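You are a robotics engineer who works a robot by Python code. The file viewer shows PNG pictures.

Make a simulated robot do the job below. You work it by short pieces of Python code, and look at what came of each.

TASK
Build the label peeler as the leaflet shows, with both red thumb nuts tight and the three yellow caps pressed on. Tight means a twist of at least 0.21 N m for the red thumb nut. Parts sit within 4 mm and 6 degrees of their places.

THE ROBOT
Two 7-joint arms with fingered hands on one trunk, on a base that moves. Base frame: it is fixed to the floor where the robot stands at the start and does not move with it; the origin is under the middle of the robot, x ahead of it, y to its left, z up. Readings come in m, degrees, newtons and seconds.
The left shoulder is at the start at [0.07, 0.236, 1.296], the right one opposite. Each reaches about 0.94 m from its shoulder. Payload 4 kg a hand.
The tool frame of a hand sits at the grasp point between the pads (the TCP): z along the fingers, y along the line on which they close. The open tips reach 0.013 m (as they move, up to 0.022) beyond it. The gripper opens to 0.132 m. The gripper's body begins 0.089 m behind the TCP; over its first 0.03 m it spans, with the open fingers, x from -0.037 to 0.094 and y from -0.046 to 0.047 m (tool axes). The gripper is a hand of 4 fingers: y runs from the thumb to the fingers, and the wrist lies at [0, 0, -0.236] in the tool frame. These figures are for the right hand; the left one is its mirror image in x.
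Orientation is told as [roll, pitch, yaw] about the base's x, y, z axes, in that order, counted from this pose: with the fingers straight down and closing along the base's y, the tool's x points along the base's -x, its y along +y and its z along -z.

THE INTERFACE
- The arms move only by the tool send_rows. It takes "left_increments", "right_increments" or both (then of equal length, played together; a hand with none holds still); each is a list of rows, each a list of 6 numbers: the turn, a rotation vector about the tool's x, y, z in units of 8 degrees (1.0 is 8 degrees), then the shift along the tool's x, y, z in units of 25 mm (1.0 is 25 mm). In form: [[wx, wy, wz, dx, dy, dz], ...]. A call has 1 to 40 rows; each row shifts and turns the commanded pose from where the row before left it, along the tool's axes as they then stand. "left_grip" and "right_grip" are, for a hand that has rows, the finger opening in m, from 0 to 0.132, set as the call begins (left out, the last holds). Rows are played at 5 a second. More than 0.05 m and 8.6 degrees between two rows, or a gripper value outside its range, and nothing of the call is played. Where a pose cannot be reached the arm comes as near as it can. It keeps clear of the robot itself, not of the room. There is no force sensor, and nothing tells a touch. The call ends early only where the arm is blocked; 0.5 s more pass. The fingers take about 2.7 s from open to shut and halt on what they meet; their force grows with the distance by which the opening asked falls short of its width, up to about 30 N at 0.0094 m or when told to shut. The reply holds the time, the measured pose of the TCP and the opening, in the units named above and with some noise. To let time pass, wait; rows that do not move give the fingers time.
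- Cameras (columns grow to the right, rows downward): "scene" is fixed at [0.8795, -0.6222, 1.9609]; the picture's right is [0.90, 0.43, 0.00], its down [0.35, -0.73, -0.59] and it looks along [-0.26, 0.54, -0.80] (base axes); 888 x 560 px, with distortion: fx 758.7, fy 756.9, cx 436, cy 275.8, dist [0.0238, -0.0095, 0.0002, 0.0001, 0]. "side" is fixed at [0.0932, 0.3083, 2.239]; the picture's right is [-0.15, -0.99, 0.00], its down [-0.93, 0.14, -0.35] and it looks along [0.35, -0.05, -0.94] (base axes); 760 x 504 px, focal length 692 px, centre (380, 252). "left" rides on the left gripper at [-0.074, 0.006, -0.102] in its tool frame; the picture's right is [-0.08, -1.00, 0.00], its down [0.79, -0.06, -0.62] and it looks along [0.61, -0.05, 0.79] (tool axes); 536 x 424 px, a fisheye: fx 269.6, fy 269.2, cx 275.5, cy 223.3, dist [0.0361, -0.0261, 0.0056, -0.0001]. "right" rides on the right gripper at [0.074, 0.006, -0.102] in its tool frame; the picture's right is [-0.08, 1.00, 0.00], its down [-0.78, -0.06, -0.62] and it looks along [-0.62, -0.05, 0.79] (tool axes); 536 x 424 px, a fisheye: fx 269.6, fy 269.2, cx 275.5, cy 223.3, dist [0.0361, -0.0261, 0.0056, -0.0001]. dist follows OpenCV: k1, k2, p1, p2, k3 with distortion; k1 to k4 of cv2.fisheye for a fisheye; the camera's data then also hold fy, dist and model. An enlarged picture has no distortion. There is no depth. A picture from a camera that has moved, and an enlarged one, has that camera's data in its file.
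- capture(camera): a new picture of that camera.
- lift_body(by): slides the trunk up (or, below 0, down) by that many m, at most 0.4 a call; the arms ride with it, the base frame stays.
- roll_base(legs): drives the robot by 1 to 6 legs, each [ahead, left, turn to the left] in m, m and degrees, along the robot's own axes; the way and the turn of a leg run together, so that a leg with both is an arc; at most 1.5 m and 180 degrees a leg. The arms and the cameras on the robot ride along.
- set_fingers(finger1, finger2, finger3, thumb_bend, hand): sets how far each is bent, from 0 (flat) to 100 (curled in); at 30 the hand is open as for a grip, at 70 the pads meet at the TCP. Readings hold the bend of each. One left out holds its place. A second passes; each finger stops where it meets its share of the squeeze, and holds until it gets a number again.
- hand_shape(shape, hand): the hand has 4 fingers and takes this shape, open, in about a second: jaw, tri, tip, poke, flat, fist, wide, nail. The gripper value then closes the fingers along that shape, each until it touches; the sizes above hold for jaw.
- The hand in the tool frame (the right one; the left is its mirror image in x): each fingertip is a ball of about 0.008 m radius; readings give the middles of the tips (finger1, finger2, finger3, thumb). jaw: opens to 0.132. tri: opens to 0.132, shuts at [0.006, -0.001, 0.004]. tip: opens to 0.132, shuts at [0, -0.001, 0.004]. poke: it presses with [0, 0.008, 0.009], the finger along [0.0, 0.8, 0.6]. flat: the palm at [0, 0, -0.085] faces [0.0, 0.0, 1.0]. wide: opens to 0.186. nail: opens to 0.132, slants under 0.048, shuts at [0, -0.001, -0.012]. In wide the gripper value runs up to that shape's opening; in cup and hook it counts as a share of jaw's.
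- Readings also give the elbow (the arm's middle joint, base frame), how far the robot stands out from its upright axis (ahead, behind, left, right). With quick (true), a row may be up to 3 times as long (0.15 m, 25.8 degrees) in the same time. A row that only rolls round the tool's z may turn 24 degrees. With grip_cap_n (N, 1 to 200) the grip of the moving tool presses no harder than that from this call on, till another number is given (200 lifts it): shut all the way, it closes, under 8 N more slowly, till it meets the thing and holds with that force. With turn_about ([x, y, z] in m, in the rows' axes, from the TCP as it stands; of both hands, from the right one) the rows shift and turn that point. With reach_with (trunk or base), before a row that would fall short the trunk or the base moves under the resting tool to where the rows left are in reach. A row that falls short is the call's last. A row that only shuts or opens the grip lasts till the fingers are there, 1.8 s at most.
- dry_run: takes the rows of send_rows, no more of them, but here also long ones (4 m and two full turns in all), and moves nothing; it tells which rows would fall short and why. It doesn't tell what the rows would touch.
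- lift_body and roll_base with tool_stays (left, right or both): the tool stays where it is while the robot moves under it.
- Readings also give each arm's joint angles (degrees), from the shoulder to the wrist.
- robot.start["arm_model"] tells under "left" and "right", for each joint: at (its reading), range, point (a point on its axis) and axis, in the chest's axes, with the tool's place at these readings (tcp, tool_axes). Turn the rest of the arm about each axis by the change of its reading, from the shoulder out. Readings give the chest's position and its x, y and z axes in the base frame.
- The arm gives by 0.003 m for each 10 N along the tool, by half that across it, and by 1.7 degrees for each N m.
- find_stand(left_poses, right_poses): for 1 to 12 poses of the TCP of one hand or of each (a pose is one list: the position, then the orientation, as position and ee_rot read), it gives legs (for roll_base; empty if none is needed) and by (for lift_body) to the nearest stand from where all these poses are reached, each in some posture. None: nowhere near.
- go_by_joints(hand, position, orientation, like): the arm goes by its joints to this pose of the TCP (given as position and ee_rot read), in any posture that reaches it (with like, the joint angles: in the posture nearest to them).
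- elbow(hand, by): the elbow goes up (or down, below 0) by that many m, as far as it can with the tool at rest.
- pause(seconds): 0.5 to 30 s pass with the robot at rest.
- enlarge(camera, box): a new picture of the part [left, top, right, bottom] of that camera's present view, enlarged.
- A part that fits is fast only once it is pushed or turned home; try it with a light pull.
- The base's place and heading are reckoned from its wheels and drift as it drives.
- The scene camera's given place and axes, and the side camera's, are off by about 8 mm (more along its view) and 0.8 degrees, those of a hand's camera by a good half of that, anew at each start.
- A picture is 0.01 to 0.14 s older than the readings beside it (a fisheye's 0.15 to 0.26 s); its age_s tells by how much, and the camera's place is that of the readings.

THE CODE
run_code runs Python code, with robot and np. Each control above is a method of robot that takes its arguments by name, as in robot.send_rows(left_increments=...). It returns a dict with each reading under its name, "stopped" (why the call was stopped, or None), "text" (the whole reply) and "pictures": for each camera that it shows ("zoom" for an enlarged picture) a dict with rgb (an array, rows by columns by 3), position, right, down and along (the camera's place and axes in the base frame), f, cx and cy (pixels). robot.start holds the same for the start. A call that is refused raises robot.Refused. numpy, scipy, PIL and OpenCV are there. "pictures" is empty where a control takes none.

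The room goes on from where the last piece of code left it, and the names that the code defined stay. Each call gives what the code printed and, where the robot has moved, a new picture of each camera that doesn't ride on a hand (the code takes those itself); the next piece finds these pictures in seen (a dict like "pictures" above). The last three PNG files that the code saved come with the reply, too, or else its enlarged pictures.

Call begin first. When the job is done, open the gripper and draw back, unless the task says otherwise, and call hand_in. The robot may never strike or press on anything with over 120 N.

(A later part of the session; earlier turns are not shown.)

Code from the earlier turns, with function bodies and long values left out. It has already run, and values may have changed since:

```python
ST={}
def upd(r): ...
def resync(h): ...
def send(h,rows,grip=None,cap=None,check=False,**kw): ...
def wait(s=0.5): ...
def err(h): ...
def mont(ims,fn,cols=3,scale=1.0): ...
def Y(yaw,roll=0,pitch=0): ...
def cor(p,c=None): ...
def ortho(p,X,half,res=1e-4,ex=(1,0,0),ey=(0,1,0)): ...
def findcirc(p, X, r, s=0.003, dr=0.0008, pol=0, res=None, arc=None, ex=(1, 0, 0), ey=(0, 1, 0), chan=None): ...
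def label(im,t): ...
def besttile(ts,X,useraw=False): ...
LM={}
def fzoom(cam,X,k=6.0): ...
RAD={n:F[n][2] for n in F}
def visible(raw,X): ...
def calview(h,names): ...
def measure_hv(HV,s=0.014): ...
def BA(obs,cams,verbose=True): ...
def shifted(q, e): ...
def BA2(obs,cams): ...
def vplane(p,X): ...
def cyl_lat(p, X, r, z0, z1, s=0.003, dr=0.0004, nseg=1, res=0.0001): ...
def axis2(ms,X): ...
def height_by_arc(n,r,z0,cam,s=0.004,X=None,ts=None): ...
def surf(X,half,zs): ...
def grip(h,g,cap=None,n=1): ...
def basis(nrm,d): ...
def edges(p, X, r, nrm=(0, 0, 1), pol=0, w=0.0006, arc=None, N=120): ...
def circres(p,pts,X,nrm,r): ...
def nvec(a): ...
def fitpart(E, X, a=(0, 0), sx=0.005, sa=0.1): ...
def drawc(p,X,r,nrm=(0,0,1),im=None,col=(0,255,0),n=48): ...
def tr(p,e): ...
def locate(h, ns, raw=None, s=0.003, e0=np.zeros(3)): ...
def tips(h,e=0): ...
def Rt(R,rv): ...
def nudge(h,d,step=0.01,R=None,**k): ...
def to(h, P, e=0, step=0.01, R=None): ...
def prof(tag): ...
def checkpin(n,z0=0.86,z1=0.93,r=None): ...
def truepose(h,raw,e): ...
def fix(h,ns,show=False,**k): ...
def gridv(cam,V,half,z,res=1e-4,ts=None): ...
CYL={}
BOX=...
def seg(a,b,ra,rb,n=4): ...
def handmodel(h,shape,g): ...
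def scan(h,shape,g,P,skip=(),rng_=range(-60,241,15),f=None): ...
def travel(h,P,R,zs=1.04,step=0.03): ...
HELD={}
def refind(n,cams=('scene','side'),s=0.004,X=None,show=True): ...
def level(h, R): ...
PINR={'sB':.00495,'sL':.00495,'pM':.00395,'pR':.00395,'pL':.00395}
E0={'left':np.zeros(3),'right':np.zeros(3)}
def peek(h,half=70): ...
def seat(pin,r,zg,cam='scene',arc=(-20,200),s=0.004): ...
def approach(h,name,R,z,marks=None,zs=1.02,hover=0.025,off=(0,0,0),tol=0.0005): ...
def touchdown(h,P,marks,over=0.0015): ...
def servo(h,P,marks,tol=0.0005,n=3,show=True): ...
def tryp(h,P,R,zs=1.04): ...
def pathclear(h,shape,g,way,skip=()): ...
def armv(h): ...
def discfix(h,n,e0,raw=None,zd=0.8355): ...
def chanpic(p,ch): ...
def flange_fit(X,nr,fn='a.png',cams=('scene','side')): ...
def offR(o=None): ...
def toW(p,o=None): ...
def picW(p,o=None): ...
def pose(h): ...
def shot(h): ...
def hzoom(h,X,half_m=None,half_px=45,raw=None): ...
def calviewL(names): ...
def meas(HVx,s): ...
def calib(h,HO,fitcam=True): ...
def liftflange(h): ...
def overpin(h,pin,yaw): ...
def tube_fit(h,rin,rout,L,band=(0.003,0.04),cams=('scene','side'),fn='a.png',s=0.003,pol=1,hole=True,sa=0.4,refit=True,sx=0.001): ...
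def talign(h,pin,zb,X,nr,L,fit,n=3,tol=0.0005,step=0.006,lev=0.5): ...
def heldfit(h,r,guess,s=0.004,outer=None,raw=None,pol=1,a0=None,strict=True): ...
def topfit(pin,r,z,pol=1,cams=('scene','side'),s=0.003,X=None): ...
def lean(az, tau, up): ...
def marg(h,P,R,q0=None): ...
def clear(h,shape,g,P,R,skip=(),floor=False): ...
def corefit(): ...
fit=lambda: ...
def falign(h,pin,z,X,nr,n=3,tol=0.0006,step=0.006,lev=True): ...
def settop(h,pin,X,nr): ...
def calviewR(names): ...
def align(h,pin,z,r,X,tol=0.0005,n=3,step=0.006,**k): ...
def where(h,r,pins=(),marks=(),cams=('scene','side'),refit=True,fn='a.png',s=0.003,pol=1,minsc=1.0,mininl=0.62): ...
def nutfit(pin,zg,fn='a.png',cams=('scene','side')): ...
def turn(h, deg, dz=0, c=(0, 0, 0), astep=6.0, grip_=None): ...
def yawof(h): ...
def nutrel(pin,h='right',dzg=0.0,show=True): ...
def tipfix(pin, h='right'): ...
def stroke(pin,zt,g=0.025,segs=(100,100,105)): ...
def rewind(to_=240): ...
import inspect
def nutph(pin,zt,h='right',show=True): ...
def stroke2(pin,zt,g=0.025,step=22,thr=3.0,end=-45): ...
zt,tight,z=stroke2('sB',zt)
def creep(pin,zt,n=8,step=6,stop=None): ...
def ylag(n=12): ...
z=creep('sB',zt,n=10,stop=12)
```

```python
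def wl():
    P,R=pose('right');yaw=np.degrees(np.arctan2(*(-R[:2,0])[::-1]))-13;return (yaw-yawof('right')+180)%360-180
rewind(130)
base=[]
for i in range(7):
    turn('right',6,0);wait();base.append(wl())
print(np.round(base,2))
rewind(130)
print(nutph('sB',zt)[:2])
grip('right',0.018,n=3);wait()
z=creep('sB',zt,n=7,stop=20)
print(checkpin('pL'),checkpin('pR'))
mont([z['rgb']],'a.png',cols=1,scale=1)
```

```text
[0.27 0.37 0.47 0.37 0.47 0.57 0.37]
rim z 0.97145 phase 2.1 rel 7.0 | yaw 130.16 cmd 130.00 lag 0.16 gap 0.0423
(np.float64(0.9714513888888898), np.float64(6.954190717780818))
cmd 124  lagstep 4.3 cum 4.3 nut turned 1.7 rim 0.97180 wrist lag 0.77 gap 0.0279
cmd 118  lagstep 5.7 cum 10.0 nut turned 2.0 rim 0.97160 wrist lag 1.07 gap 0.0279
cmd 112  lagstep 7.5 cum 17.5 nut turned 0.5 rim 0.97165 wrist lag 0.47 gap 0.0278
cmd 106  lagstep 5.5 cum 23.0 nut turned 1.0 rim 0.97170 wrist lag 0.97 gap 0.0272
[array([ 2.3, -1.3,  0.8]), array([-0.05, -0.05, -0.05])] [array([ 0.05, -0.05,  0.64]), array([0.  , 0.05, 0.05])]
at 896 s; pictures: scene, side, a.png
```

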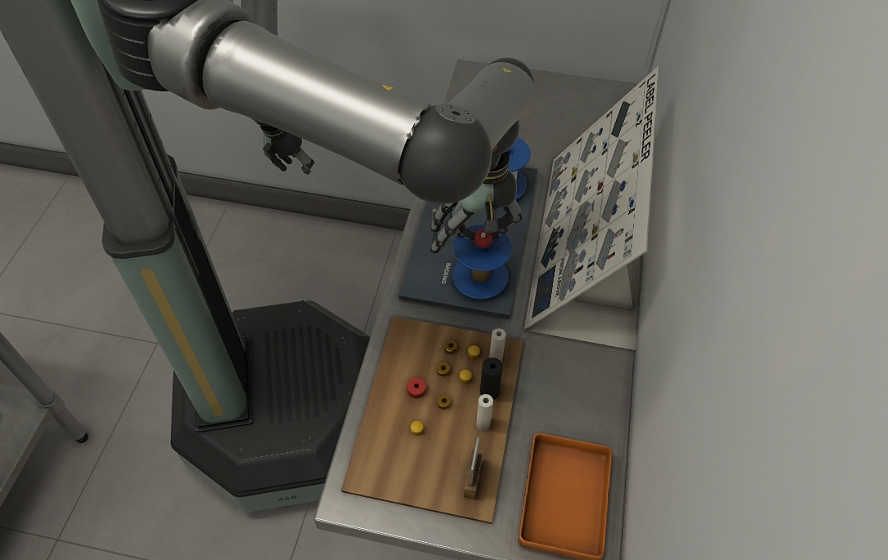

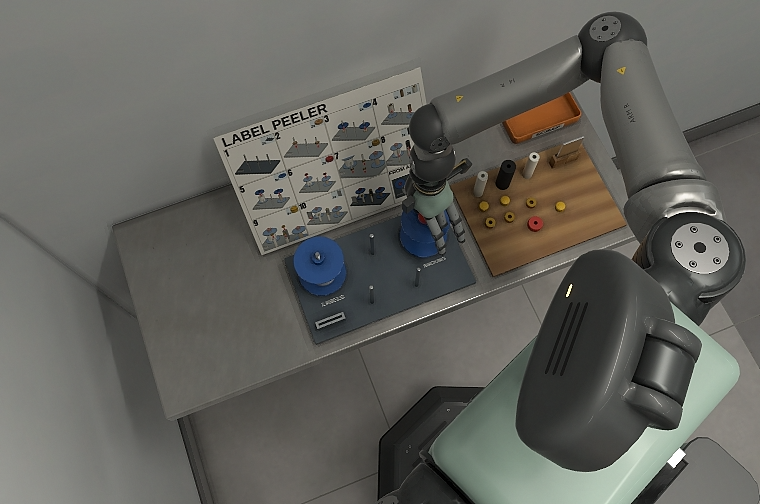

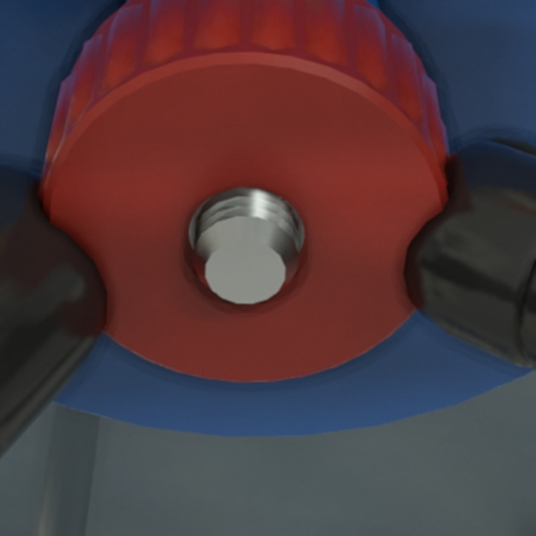

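```python
grip('right',0.046);wait();nudge('right',[0,0,0.05]);wait()
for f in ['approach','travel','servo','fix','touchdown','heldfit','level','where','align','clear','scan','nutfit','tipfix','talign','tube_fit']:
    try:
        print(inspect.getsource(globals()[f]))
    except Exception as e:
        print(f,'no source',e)
print(CYL);print(BOX);print(LM);print(RAD)
```

```text
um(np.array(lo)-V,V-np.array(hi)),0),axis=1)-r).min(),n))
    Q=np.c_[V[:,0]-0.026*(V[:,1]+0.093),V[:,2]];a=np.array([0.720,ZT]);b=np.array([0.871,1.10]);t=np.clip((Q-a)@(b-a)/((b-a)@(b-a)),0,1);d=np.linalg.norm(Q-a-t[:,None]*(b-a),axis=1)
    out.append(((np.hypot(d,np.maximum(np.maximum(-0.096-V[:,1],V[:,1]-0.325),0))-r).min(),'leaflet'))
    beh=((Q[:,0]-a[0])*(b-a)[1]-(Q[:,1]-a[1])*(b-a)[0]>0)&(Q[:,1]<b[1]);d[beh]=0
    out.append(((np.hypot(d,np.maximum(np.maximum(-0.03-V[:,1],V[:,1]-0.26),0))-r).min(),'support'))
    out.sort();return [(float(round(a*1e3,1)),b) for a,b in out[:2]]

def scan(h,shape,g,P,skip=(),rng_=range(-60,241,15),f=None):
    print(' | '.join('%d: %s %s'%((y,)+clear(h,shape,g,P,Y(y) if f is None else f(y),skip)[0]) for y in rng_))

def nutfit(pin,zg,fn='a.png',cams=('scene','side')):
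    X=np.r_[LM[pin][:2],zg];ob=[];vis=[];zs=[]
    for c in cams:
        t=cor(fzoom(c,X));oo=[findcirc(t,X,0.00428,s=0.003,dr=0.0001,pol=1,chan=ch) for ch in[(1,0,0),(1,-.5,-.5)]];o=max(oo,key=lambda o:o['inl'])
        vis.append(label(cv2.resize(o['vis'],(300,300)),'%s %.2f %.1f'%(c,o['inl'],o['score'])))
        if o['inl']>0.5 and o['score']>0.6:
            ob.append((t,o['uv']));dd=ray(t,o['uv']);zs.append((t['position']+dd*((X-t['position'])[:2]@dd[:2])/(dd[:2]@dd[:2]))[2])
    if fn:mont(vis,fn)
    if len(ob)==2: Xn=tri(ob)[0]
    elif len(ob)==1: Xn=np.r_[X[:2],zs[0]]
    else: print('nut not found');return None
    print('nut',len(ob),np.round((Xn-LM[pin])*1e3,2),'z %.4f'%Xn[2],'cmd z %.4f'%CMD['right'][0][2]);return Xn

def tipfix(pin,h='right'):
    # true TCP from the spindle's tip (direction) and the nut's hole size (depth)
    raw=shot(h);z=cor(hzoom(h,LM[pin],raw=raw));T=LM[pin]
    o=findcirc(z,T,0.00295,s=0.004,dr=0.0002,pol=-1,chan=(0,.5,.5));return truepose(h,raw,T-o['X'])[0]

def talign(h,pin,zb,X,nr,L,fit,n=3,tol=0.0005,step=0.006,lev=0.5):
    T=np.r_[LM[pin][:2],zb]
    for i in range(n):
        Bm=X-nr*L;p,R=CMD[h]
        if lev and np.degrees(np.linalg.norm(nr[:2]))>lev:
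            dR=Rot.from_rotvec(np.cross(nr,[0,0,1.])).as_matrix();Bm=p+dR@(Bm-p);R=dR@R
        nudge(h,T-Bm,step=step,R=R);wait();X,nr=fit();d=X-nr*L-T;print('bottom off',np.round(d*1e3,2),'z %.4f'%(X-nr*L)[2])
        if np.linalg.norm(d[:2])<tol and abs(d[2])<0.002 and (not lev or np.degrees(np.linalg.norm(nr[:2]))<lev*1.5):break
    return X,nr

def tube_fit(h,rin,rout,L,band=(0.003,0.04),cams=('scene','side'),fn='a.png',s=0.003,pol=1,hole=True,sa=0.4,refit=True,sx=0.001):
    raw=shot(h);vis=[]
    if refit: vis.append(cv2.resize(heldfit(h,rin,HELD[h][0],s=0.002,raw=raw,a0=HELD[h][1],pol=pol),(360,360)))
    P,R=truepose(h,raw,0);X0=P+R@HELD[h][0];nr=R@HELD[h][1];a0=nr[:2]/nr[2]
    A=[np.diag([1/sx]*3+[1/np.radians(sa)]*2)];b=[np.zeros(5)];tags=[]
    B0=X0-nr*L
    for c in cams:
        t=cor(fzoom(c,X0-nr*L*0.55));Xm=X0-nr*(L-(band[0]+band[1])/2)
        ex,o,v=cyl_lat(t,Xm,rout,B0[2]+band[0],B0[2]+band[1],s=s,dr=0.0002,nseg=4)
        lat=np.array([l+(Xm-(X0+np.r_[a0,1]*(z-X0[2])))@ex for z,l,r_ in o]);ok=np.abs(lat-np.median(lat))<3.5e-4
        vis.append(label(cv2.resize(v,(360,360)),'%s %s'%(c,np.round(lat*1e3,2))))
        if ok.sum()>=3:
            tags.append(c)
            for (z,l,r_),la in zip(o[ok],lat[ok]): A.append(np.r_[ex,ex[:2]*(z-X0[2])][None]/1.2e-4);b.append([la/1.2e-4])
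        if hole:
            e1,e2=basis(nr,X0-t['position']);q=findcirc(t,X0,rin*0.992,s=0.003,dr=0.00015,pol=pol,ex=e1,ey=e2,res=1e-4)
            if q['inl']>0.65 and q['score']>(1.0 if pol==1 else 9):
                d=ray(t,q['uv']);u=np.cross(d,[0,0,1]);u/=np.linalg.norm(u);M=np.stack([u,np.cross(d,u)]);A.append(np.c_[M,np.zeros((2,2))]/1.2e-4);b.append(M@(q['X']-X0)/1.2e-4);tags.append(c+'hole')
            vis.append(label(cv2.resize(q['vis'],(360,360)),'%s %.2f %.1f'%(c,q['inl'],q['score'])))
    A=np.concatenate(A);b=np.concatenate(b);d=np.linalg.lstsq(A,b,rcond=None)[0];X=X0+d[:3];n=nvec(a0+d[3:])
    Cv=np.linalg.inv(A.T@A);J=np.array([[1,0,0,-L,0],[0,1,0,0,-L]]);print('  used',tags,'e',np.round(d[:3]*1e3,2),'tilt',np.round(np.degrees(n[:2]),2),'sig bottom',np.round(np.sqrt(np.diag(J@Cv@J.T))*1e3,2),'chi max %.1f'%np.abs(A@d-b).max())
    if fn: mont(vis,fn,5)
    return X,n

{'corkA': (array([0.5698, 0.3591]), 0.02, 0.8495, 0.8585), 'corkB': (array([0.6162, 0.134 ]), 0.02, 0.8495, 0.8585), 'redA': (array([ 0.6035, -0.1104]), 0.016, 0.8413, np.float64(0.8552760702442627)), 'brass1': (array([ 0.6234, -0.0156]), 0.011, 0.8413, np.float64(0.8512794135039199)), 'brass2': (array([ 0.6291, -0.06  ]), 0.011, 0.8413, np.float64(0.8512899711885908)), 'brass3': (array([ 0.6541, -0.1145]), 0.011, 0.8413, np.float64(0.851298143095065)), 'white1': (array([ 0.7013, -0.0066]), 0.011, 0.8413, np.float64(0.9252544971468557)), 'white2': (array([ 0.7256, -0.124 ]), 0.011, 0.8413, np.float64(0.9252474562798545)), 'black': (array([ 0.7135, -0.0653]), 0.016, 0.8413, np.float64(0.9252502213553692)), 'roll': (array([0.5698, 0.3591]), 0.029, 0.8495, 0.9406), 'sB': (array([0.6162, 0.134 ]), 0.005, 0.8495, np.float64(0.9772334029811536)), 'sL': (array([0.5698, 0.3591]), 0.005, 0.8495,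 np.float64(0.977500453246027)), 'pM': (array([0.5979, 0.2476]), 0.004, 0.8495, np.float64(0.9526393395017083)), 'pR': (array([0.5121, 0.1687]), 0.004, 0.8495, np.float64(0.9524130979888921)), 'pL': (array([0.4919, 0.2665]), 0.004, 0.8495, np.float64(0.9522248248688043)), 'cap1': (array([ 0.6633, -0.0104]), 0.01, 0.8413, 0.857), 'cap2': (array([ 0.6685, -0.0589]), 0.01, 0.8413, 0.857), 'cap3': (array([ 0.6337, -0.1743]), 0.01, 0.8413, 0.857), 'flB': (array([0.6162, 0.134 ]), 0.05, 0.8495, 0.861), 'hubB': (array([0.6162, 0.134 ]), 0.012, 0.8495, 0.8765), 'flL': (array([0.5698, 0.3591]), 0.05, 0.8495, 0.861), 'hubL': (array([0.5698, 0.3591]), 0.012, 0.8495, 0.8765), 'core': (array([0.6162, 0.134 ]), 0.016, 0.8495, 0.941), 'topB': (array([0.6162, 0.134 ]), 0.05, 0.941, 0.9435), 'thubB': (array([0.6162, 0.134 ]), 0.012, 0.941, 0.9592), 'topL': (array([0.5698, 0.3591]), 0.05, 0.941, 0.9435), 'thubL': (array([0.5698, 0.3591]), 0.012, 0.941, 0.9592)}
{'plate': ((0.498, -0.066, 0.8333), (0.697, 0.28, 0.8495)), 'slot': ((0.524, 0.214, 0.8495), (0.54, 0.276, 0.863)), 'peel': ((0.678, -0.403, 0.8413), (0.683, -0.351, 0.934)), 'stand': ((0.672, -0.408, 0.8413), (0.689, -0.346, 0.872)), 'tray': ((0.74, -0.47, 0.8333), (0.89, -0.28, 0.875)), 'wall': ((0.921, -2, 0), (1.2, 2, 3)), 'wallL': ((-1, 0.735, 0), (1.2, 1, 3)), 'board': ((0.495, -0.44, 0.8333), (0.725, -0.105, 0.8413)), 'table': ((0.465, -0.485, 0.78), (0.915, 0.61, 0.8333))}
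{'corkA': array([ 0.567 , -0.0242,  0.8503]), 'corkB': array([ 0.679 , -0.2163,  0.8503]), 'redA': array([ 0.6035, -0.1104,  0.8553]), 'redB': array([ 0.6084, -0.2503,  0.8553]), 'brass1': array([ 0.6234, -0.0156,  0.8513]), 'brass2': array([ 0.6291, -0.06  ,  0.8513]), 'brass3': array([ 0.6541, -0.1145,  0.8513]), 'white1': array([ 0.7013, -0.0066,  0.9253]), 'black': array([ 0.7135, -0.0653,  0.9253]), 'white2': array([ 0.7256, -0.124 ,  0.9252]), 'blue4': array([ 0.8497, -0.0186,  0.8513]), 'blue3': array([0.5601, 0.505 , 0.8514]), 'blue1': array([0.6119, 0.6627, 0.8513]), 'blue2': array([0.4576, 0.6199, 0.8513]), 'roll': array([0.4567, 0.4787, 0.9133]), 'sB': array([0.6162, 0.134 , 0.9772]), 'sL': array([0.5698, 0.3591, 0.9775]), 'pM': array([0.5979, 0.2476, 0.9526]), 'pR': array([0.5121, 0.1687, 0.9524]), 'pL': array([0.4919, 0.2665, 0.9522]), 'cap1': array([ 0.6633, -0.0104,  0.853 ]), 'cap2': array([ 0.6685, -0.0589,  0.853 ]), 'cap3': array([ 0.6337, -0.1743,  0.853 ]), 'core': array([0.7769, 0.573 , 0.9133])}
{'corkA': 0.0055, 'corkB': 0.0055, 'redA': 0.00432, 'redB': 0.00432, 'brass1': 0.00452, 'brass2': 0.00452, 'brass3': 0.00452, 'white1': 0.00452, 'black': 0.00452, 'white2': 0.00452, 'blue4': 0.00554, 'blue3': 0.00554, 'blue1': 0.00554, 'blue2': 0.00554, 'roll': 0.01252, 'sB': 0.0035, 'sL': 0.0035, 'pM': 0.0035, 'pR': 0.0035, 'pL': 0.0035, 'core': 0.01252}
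at 900 s; pictures: scene, side
```

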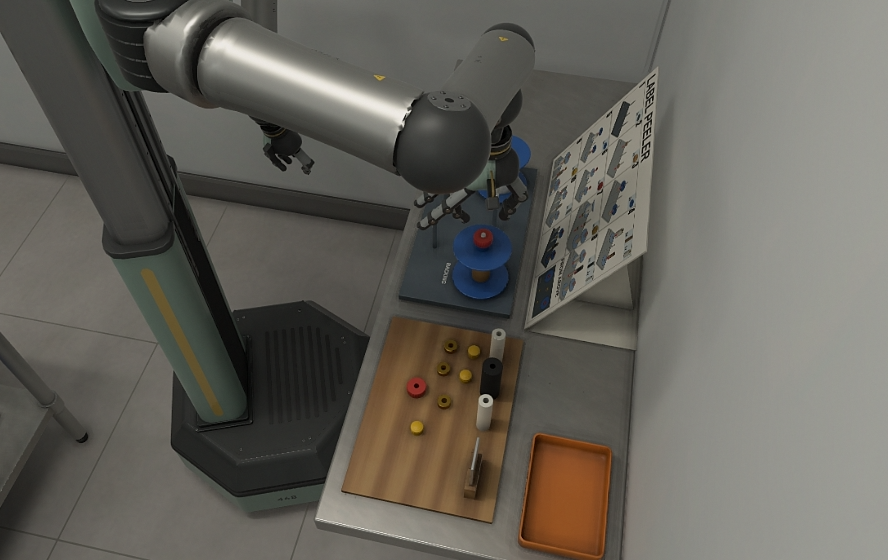

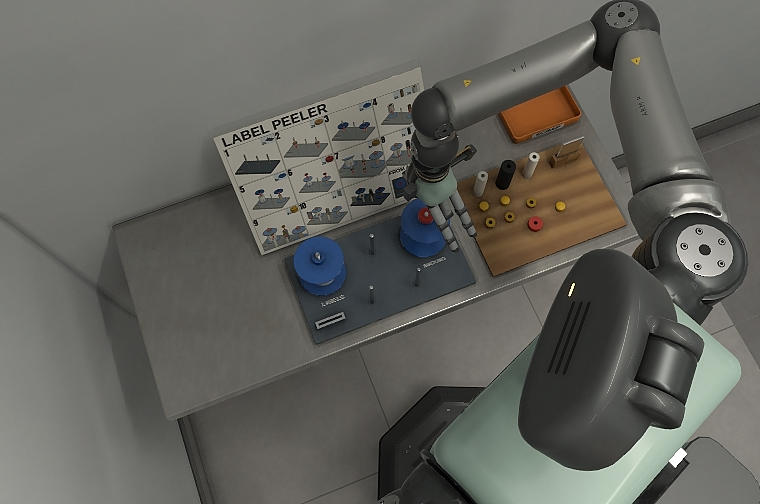

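```python
CYL['nutB']=(LM['sB'][:2],0.016,0.958,0.9725)
P=np.r_[LM['redA'][:2],0.8568]
scan('right','tip',0.042,P,skip=('redA','board','table'))
scan('right','tip',0.02,P,skip=('redA','board','table'))
print(E0,ST['right_shape'],yawof('right'))
```

```text
-60: -4.4 black | -45: 3.7 brass2 | -30: 1.5 cap1 | -15: 7.0 brass1 | 0: 10.7 brass1 | 15: 16.4 cap3 | 30: 14.7 brass3 | 45: 7.4 brass3 | 60: 2.0 brass3 | 75: 0.4 brass3 | 90: 3.6 brass3 | 105: 9.9 brass3 | 120: 9.5 brass2 | 135: 6.1 brass2 | 150: 6.8 brass2 | 165: 11.4 brass2 | 180: 12.3 cap3 | 195: 10.1 cap3 | 210: 14.6 cap3 | 225: 7.4 brass3 | 240: -1.8 white2
-60: -4.4 black | -45: 7.5 brass1 | -30: 1.5 cap1 | -15: 7.0 brass1 | 0: 10.7 brass1 | 15: 23.3 brass3 | 30: 18.4 brass3 | 45: 13.8 brass3 | 60: 10.8 brass3 | 75: 10.0 brass3 | 90: 11.6 brass3 | 105: 15.3 brass3 | 120: 17.0 brass2 | 135: 15.0 brass2 | 150: 15.4 brass2 | 165: 18.1 brass2 | 180: 16.3 cap3 | 195: 19.3 cap3 | 210: 16.7 cap3 | 225: 10.9 white2 | 240: -1.8 white2
{'left': array([0., 0., 0.]), 'right': array([0., 0., 0.])} tip 106.00000000000017
at 900 s; pictures: none, as the robot has not moved
```

```python
grip('right',0.042)
_,P=approach('right','redA',Y(20),0.8568,zs=1.03)
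raw=shot('right');mont([raw['rgb'],hzoom('right',LM['redA'],half_px=70,raw=raw)['rgb']],'a.png',2)
```

```text
off mm [ 0.05 -0.74  0.84] true-cmd [-0.2 -0.5  2.8]
  off mm [ 1.06 -0.48  0.26] true-cmd [ 0.9 -1.   3.1]
  off mm [-0.88  0.12  0.05] true-cmd [ 0.  -0.9  3.1]
at 910 s; pictures: scene, side, a.png
```

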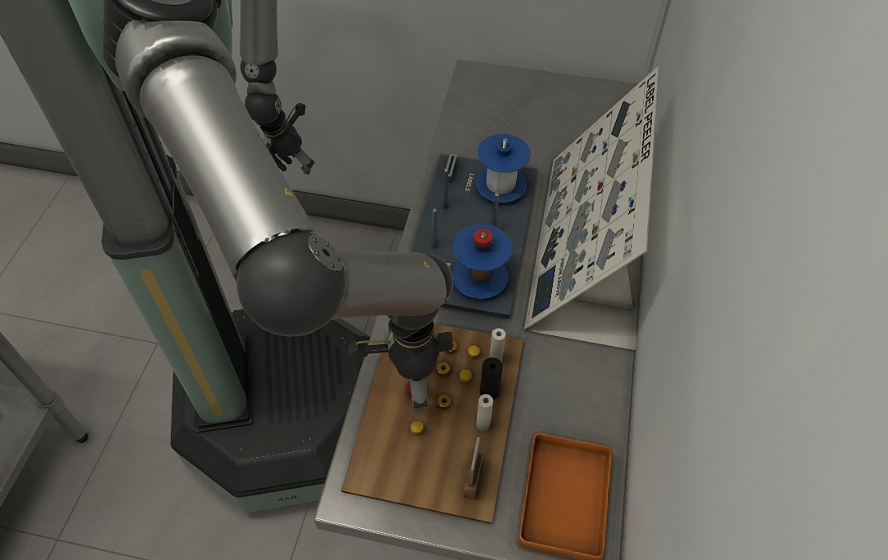

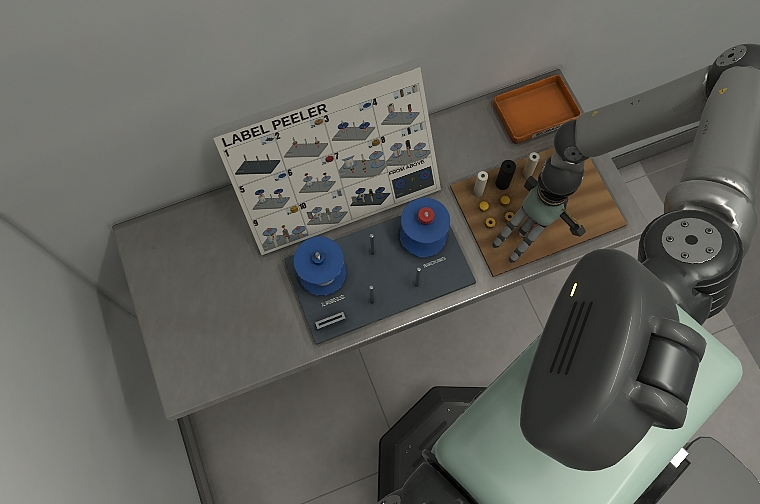

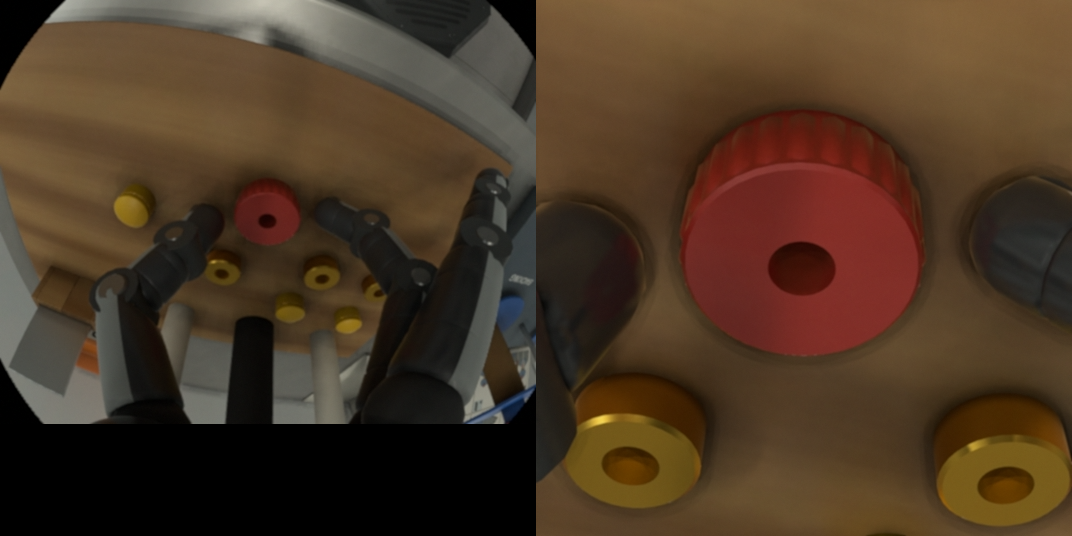

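```python
Pt=touchdown('right',P,['redA','brass2'],over=0.0)
grip('right',0.025,n=2);wait();print(ST['right_finger_gap'])
nudge('right',[0,0,0.03],step=0.008);wait()
v=heldfit('right',RAD['redA'],(0,0,0.002))
del CYL['redA']
mont([v,peek('right')['rgb']],'a.png',2)
```

```text
e [-0.71 -0.03 -0.22] res 0.047 ['redA', 'brass2'] true-cmd [-0.57 -0.86  5.08] [-0.15  0.    0.1 ]
  at [-0.77  0.33  0.88]
0.0272
held at [0.26 0.26 1.19] tilt(tool x,y) deg [-0.15  0.66] world tilt [-0.26  0.84] res 0.001
at 915 s; pictures: scene, side, a.png
```

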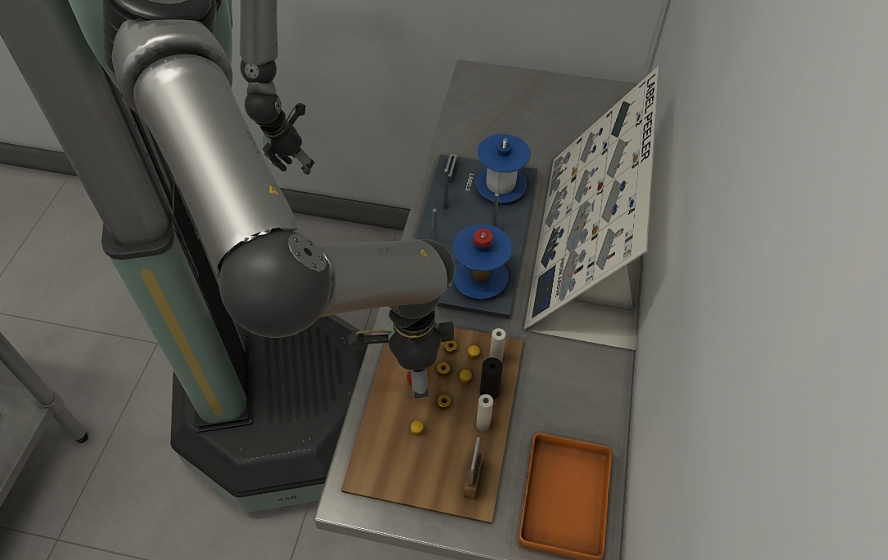

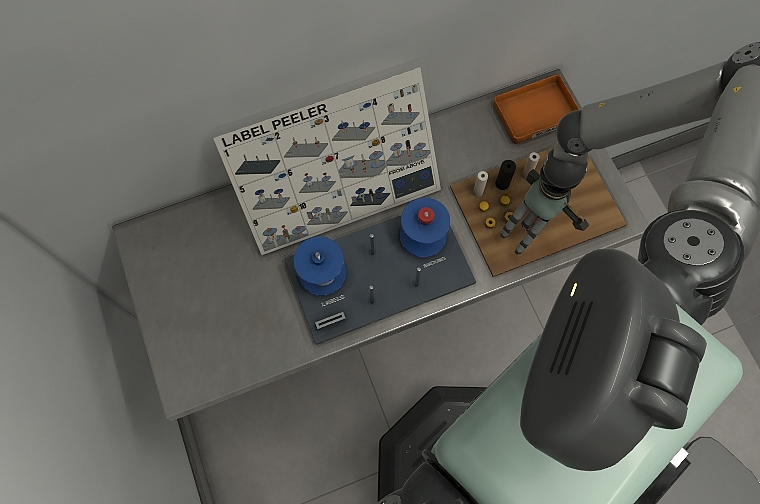

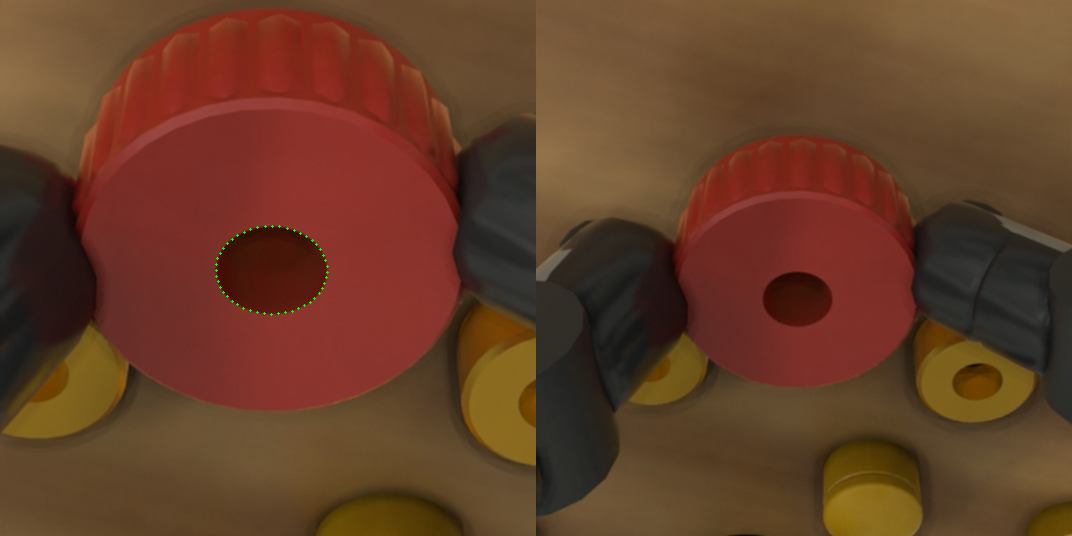

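```python
R=level('right',Y(130));T=np.r_[LM['sL'][:2],0.9775+0.014+0.012]
print(clear('right','tip',0.025,np.r_[LM['sL'][:2],0.969],R,skip=('sL','thubL')))
travel('right',T-R@HELD['right'][0],R,zs=1.04);wait()
X,nr=where('right',RAD['redA'],minsc=0.5,mininl=0.55,s=0.004);print((X-T)*1e3)
```

```text
[(12.0, 'topL'), (14.9, 'roll')]
held at [0.03 0.14 1.44] tilt(tool x,y) deg [-0.17  0.9 ] world tilt [-0.23 -0.26] res 0.000
  used ['prior', 'scene'] e [-1.84 -0.49  0.08] sig [0.28 0.85 0.81] chi [0.1 0. ]
[-1.6762 -2.6973  5.761 ]
at 921 s; pictures: scene, side, a.png
```

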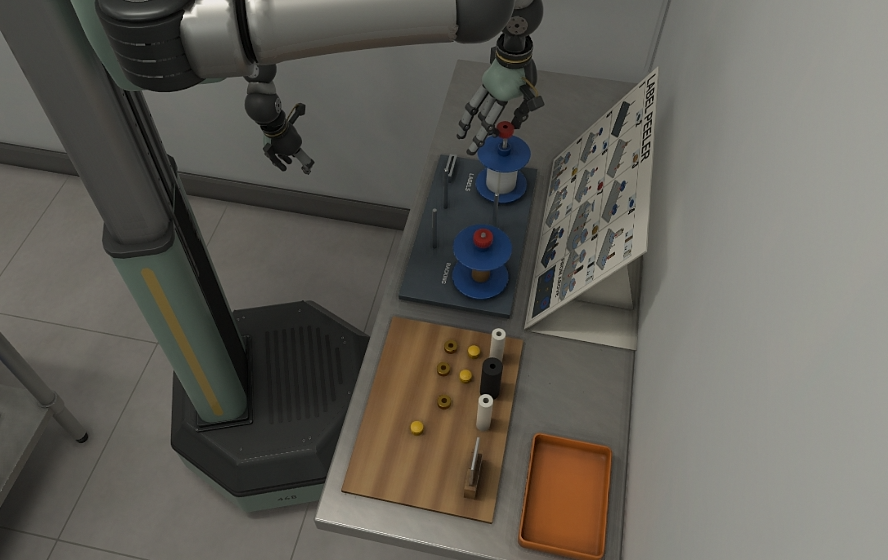

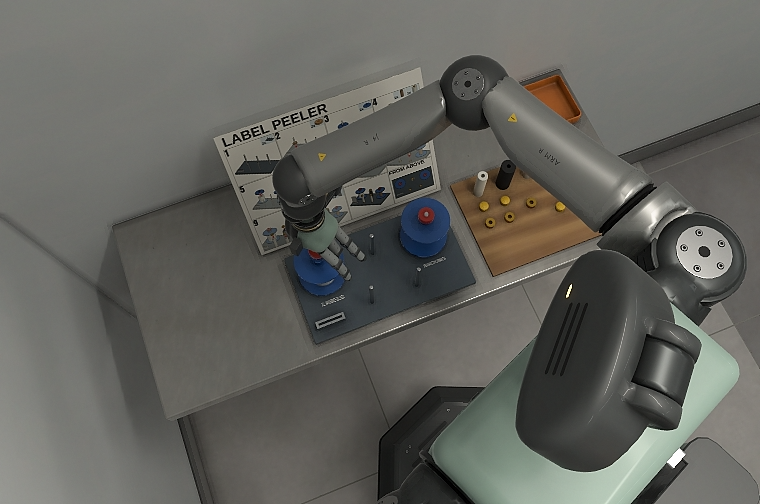

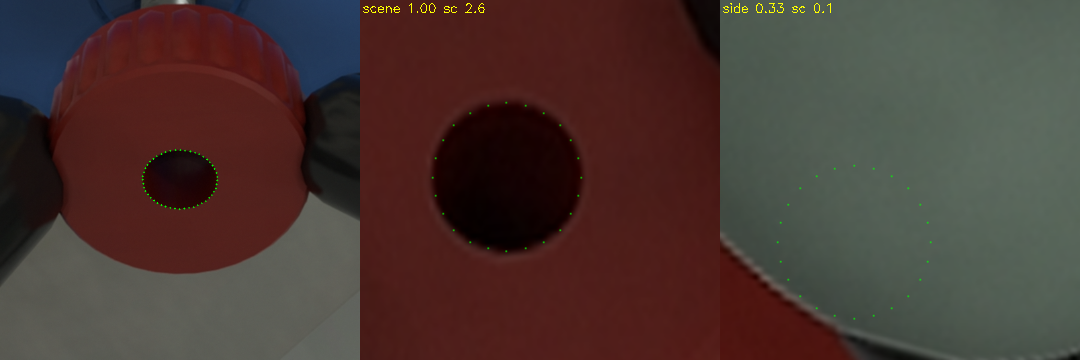

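```python
for y in(150,170):
    turn('right',yawof('right')-y,c=HELD['right'][0]);wait()
    X,nr=where('right',RAD['redA'],pins=[('sL',0.961,0.969)],minsc=0.5,mininl=0.55,s=0.004,fn='a%d.png'%y);print((X-T)*1e3)
print(PINR)
```

```text
held at [0.03 0.14 1.45] tilt(tool x,y) deg [-0.16  0.94] world tilt [-0.01 -0.29] res 0.000
  used ['prior', 'sL', 'scene', 'side'] e [-1.69 -1.65 -1.39] sig [0.07 0.09 0.14] chi [ 1.4 -0.2 -0.1  0.6  0. ]
[-2.8409 -1.7715  3.715 ]
held at [-0.01  0.14  1.5 ] tilt(tool x,y) deg [-0.21  0.97] world tilt [ 0.26 -0.09] res 0.000
  used ['prior', 'sL'] e [-0.09 -1.7   0.  ] sig [1.2  0.21 1.2 ] chi [0.2]
[-2.724  -2.2566  3.4316]
{'sB': 0.00495, 'sL': 0.00495, 'pM': 0.00395, 'pR': 0.00395, 'pL': 0.00395}
at 925 s; pictures: scene, side, a150.png, a170.png
```

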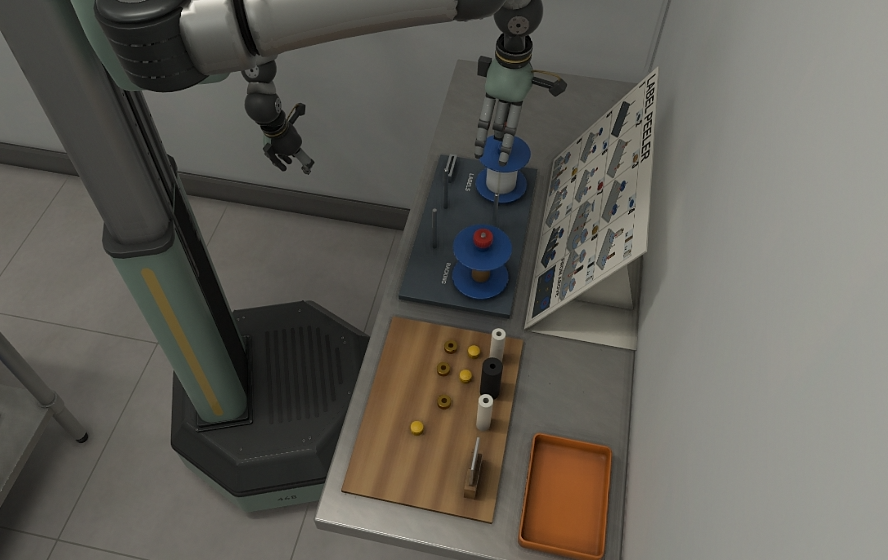

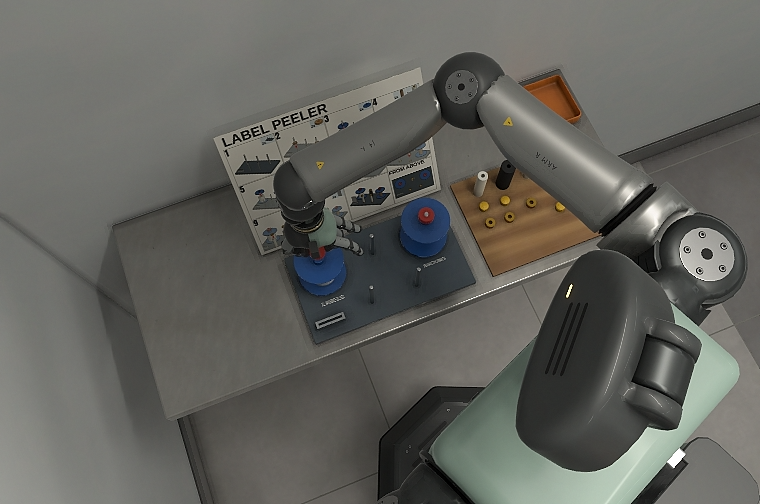

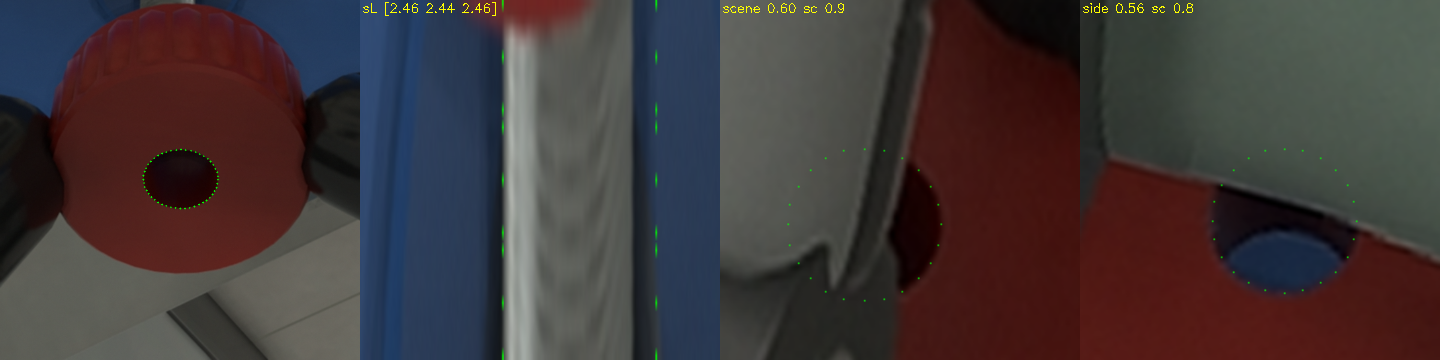

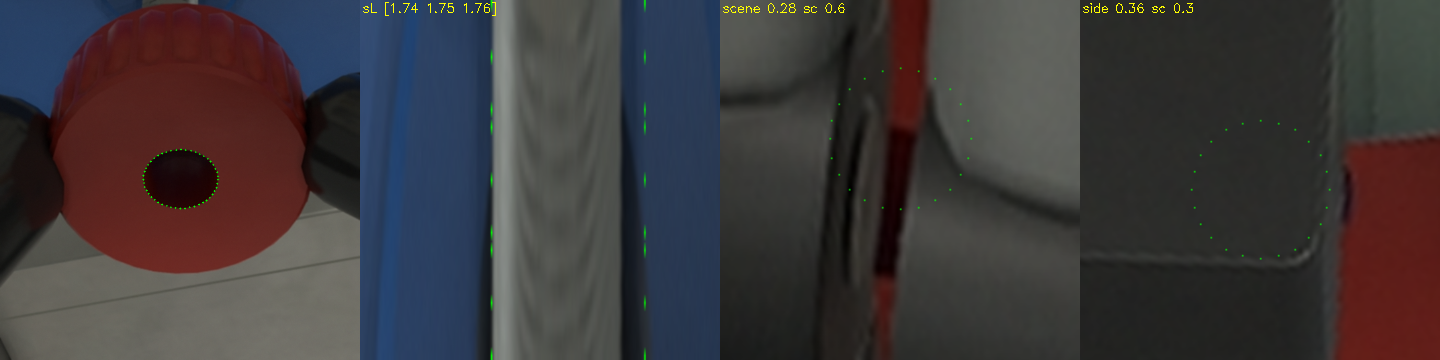

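```python
PINR['sL']=0.004;PINR['sB']=0.004
turn('right',yawof('right')-145,c=HELD['right'][0]);wait()
kw=dict(minsc=0.5,mininl=0.45,s=0.003)
X,nr=where('right',RAD['redA'],pins=[('sL',0.961,0.967)],**kw);print((X-T)*1e3)
X=align('right','sL',0.9775+0.014+0.002,RAD['redA'],X,tol=0.0004,**kw)
```

```text
held at [-0.03  0.13  1.52] tilt(tool x,y) deg [-0.1   0.99] world tilt [ 0.18 -0.24] res 0.000
  used ['prior', 'sL', 'scene'] e [-1.37 -0.8  -0.86] sig [0.15 0.27 0.29] chi [-0.1  0.1 -0.1]
[-3.2714 -2.002   3.2112]
held at [0.07 0.14 1.39] tilt(tool x,y) deg [-0.15  1.02] world tilt [ 0.09 -0.12] res 0.001
  used ['prior', 'scene'] e [-1.32 -0.96 -0.59] sig [0.27 0.85 0.82] chi [ 0.1 -0.1]
off [0.6  0.8  0.79] z 0.9943
held at [0.07 0.14 1.39] tilt(tool x,y) deg [-0.17  0.97] world tilt [ 0.07 -0.09] res 0.001
  used ['prior', 'scene', 'side'] e [-2.3   0.11 -0.89] sig [0.07 0.09 0.14] chi [-0.2  0.1 -0.1 -0.4]
off [-0.14  0.02 -0.41] z 0.9931
at 929 s; pictures: scene, side, a.png
```

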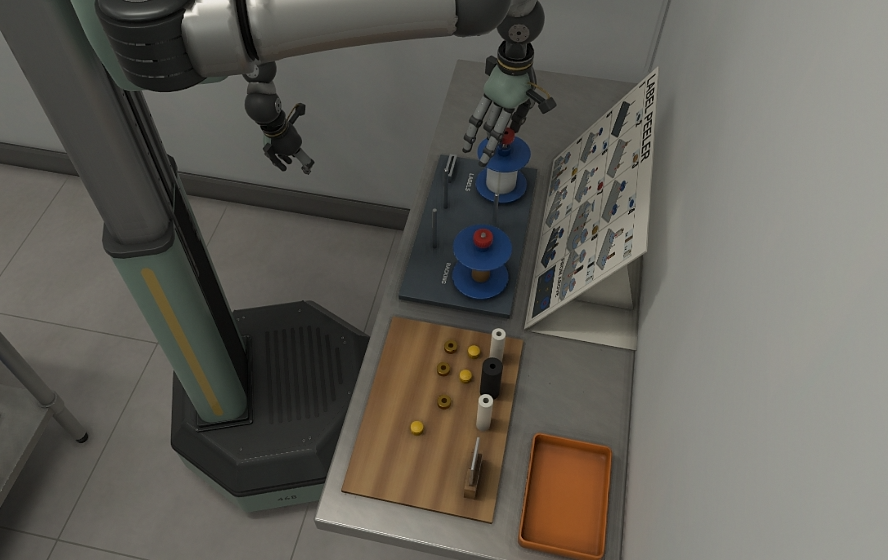

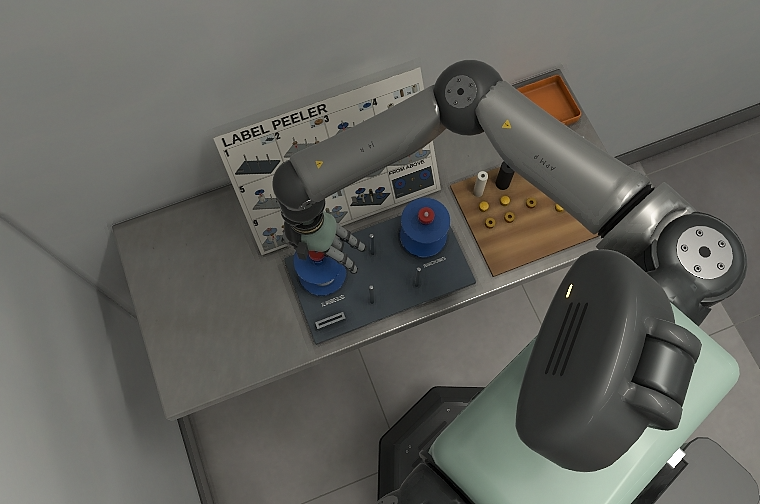

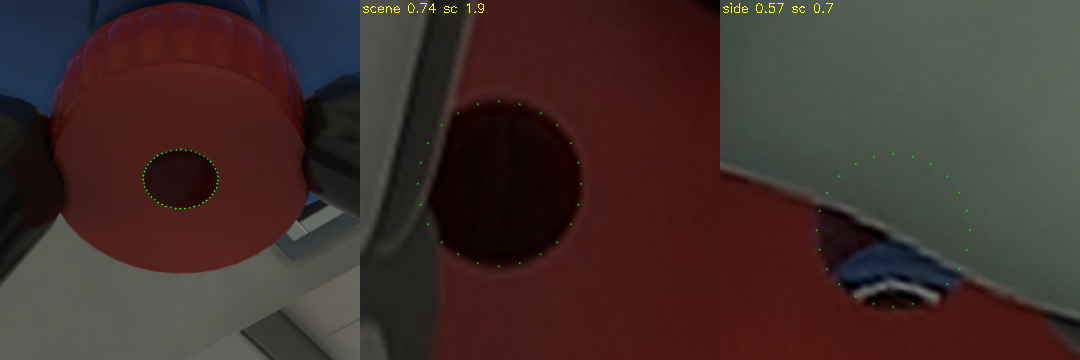

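```python
for dz in(0.004,0.005,0.005):
    nudge('right',[0,0,-dz],step=0.002);wait();h0=HELD['right'][0].copy()
    X,nr=where('right',RAD['redA'],**kw);print(np.round((X-LM['sL'])*1e3,2))
    if np.linalg.norm(HELD['right'][0]-h0)>0.0007: print('moved in grip');break
```

```text
held at [0.12 0.15 1.33] tilt(tool x,y) deg [-0.12  0.97] world tilt [ 0.13 -0.07] res 0.001
  used ['prior', 'scene', 'side'] e [-1.95 -0.79 -1.38] sig [0.07 0.09 0.14] chi [-0.7  0.3 -0.3 -0.8]
[-0.5   0.37 11.85]
held at [ 0.1  -0.19  1.14] tilt(tool x,y) deg [-1.66  0.01] world tilt [-0.92  1.29] res 0.001
  used ['prior', 'scene', 'side'] e [-2.05 -0.39 -0.48] sig [0.07 0.09 0.14] chi [-1.   0.5 -0.5 -1.1]
[-0.62  0.9   6.91]
held at [-0.22 -0.28  1.69] tilt(tool x,y) deg [ 0.26 -0.21] world tilt [0.92 0.87] res 0.003
  used ['prior'] e [0. 0. 0.] sig [1.2 1.2 1.2] chi []
[0.69 2.19 1.96]
at 934 s; pictures: scene, side, a.png
```

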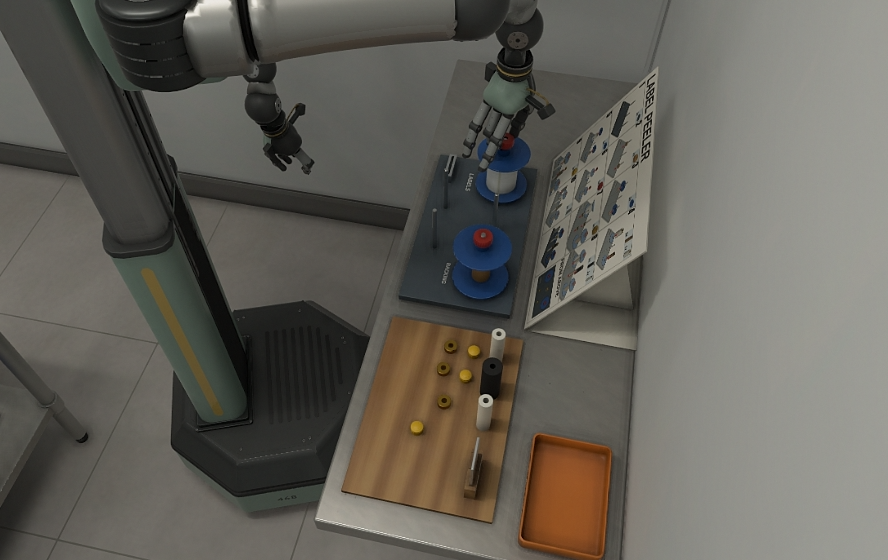

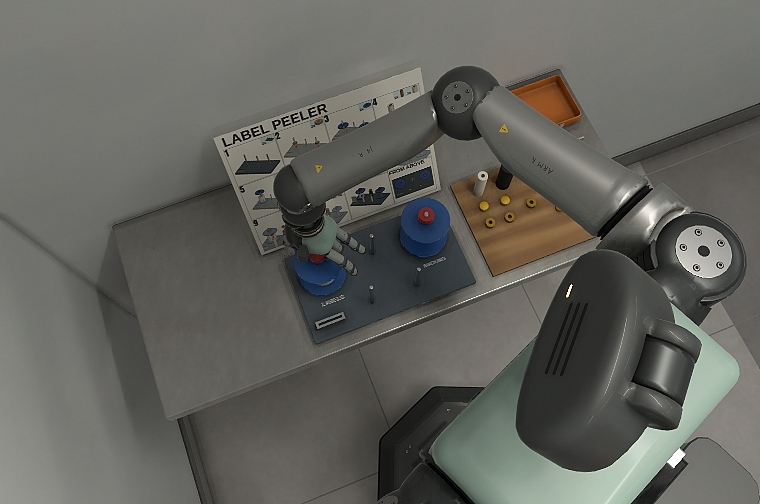

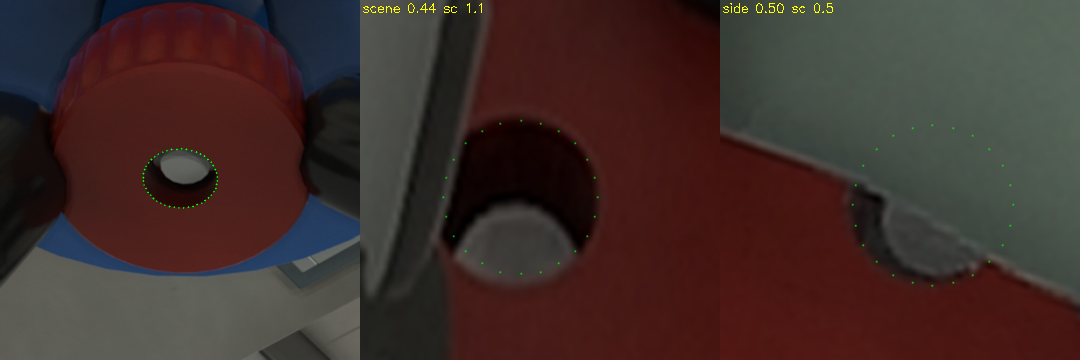

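```python
nudge('right',[0.0003,-0.0005,-0.0025],step=0.001);wait()
v=heldfit('right',RAD['redA'],HELD['right'][0],s=0.002,strict=False)
ztL=0.9779
zf,rel,z=nutph('sL',ztL)
print('tcp true',np.round((tipfix('sL')-LM['sL'])*1e3,2))
ims=[z['rgb']]
for i in range(3):
    turn('right',65,-65/360*0.00125);wait();ztL-=65/360*0.00125
    zf,rel,z=nutph('sL',ztL);ims.append(z['rgb']);print('tcp true',np.round((tipfix('sL')-LM['sL'])*1e3,2))
mont(ims,'a.png',2,0.8)
```

```text
held at [-0.2   0.02  0.95] tilt(tool x,y) deg [0.05 0.87] world tilt [ 0.32 -0.15] res 0.001
rim z 0.97715 phase 14.3 rel 4.2 | yaw 145.09 cmd 145.00 lag 0.09 gap 0.0280
tcp true [ 0.82 -0.38  2.31]
rim z 0.97682 phase 9.8 rel 4.8 | yaw 80.05 cmd 80.00 lag 0.05 gap 0.0278
tcp true [ 0.22 -0.17  1.35]
rim z 0.97670 phase 7.3 rel 7.4 | yaw 14.88 cmd 15.00 lag -0.12 gap 0.0282
tcp true [ 0.18 -0.42  1.46]
rim z 0.97637 phase 1.9 rel 6.8 | yaw -49.89 cmd -50.00 lag 0.11 gap 0.0281
tcp true [ 0.5  -0.07  1.12]
at 945 s; pictures: scene, side, a.png
```

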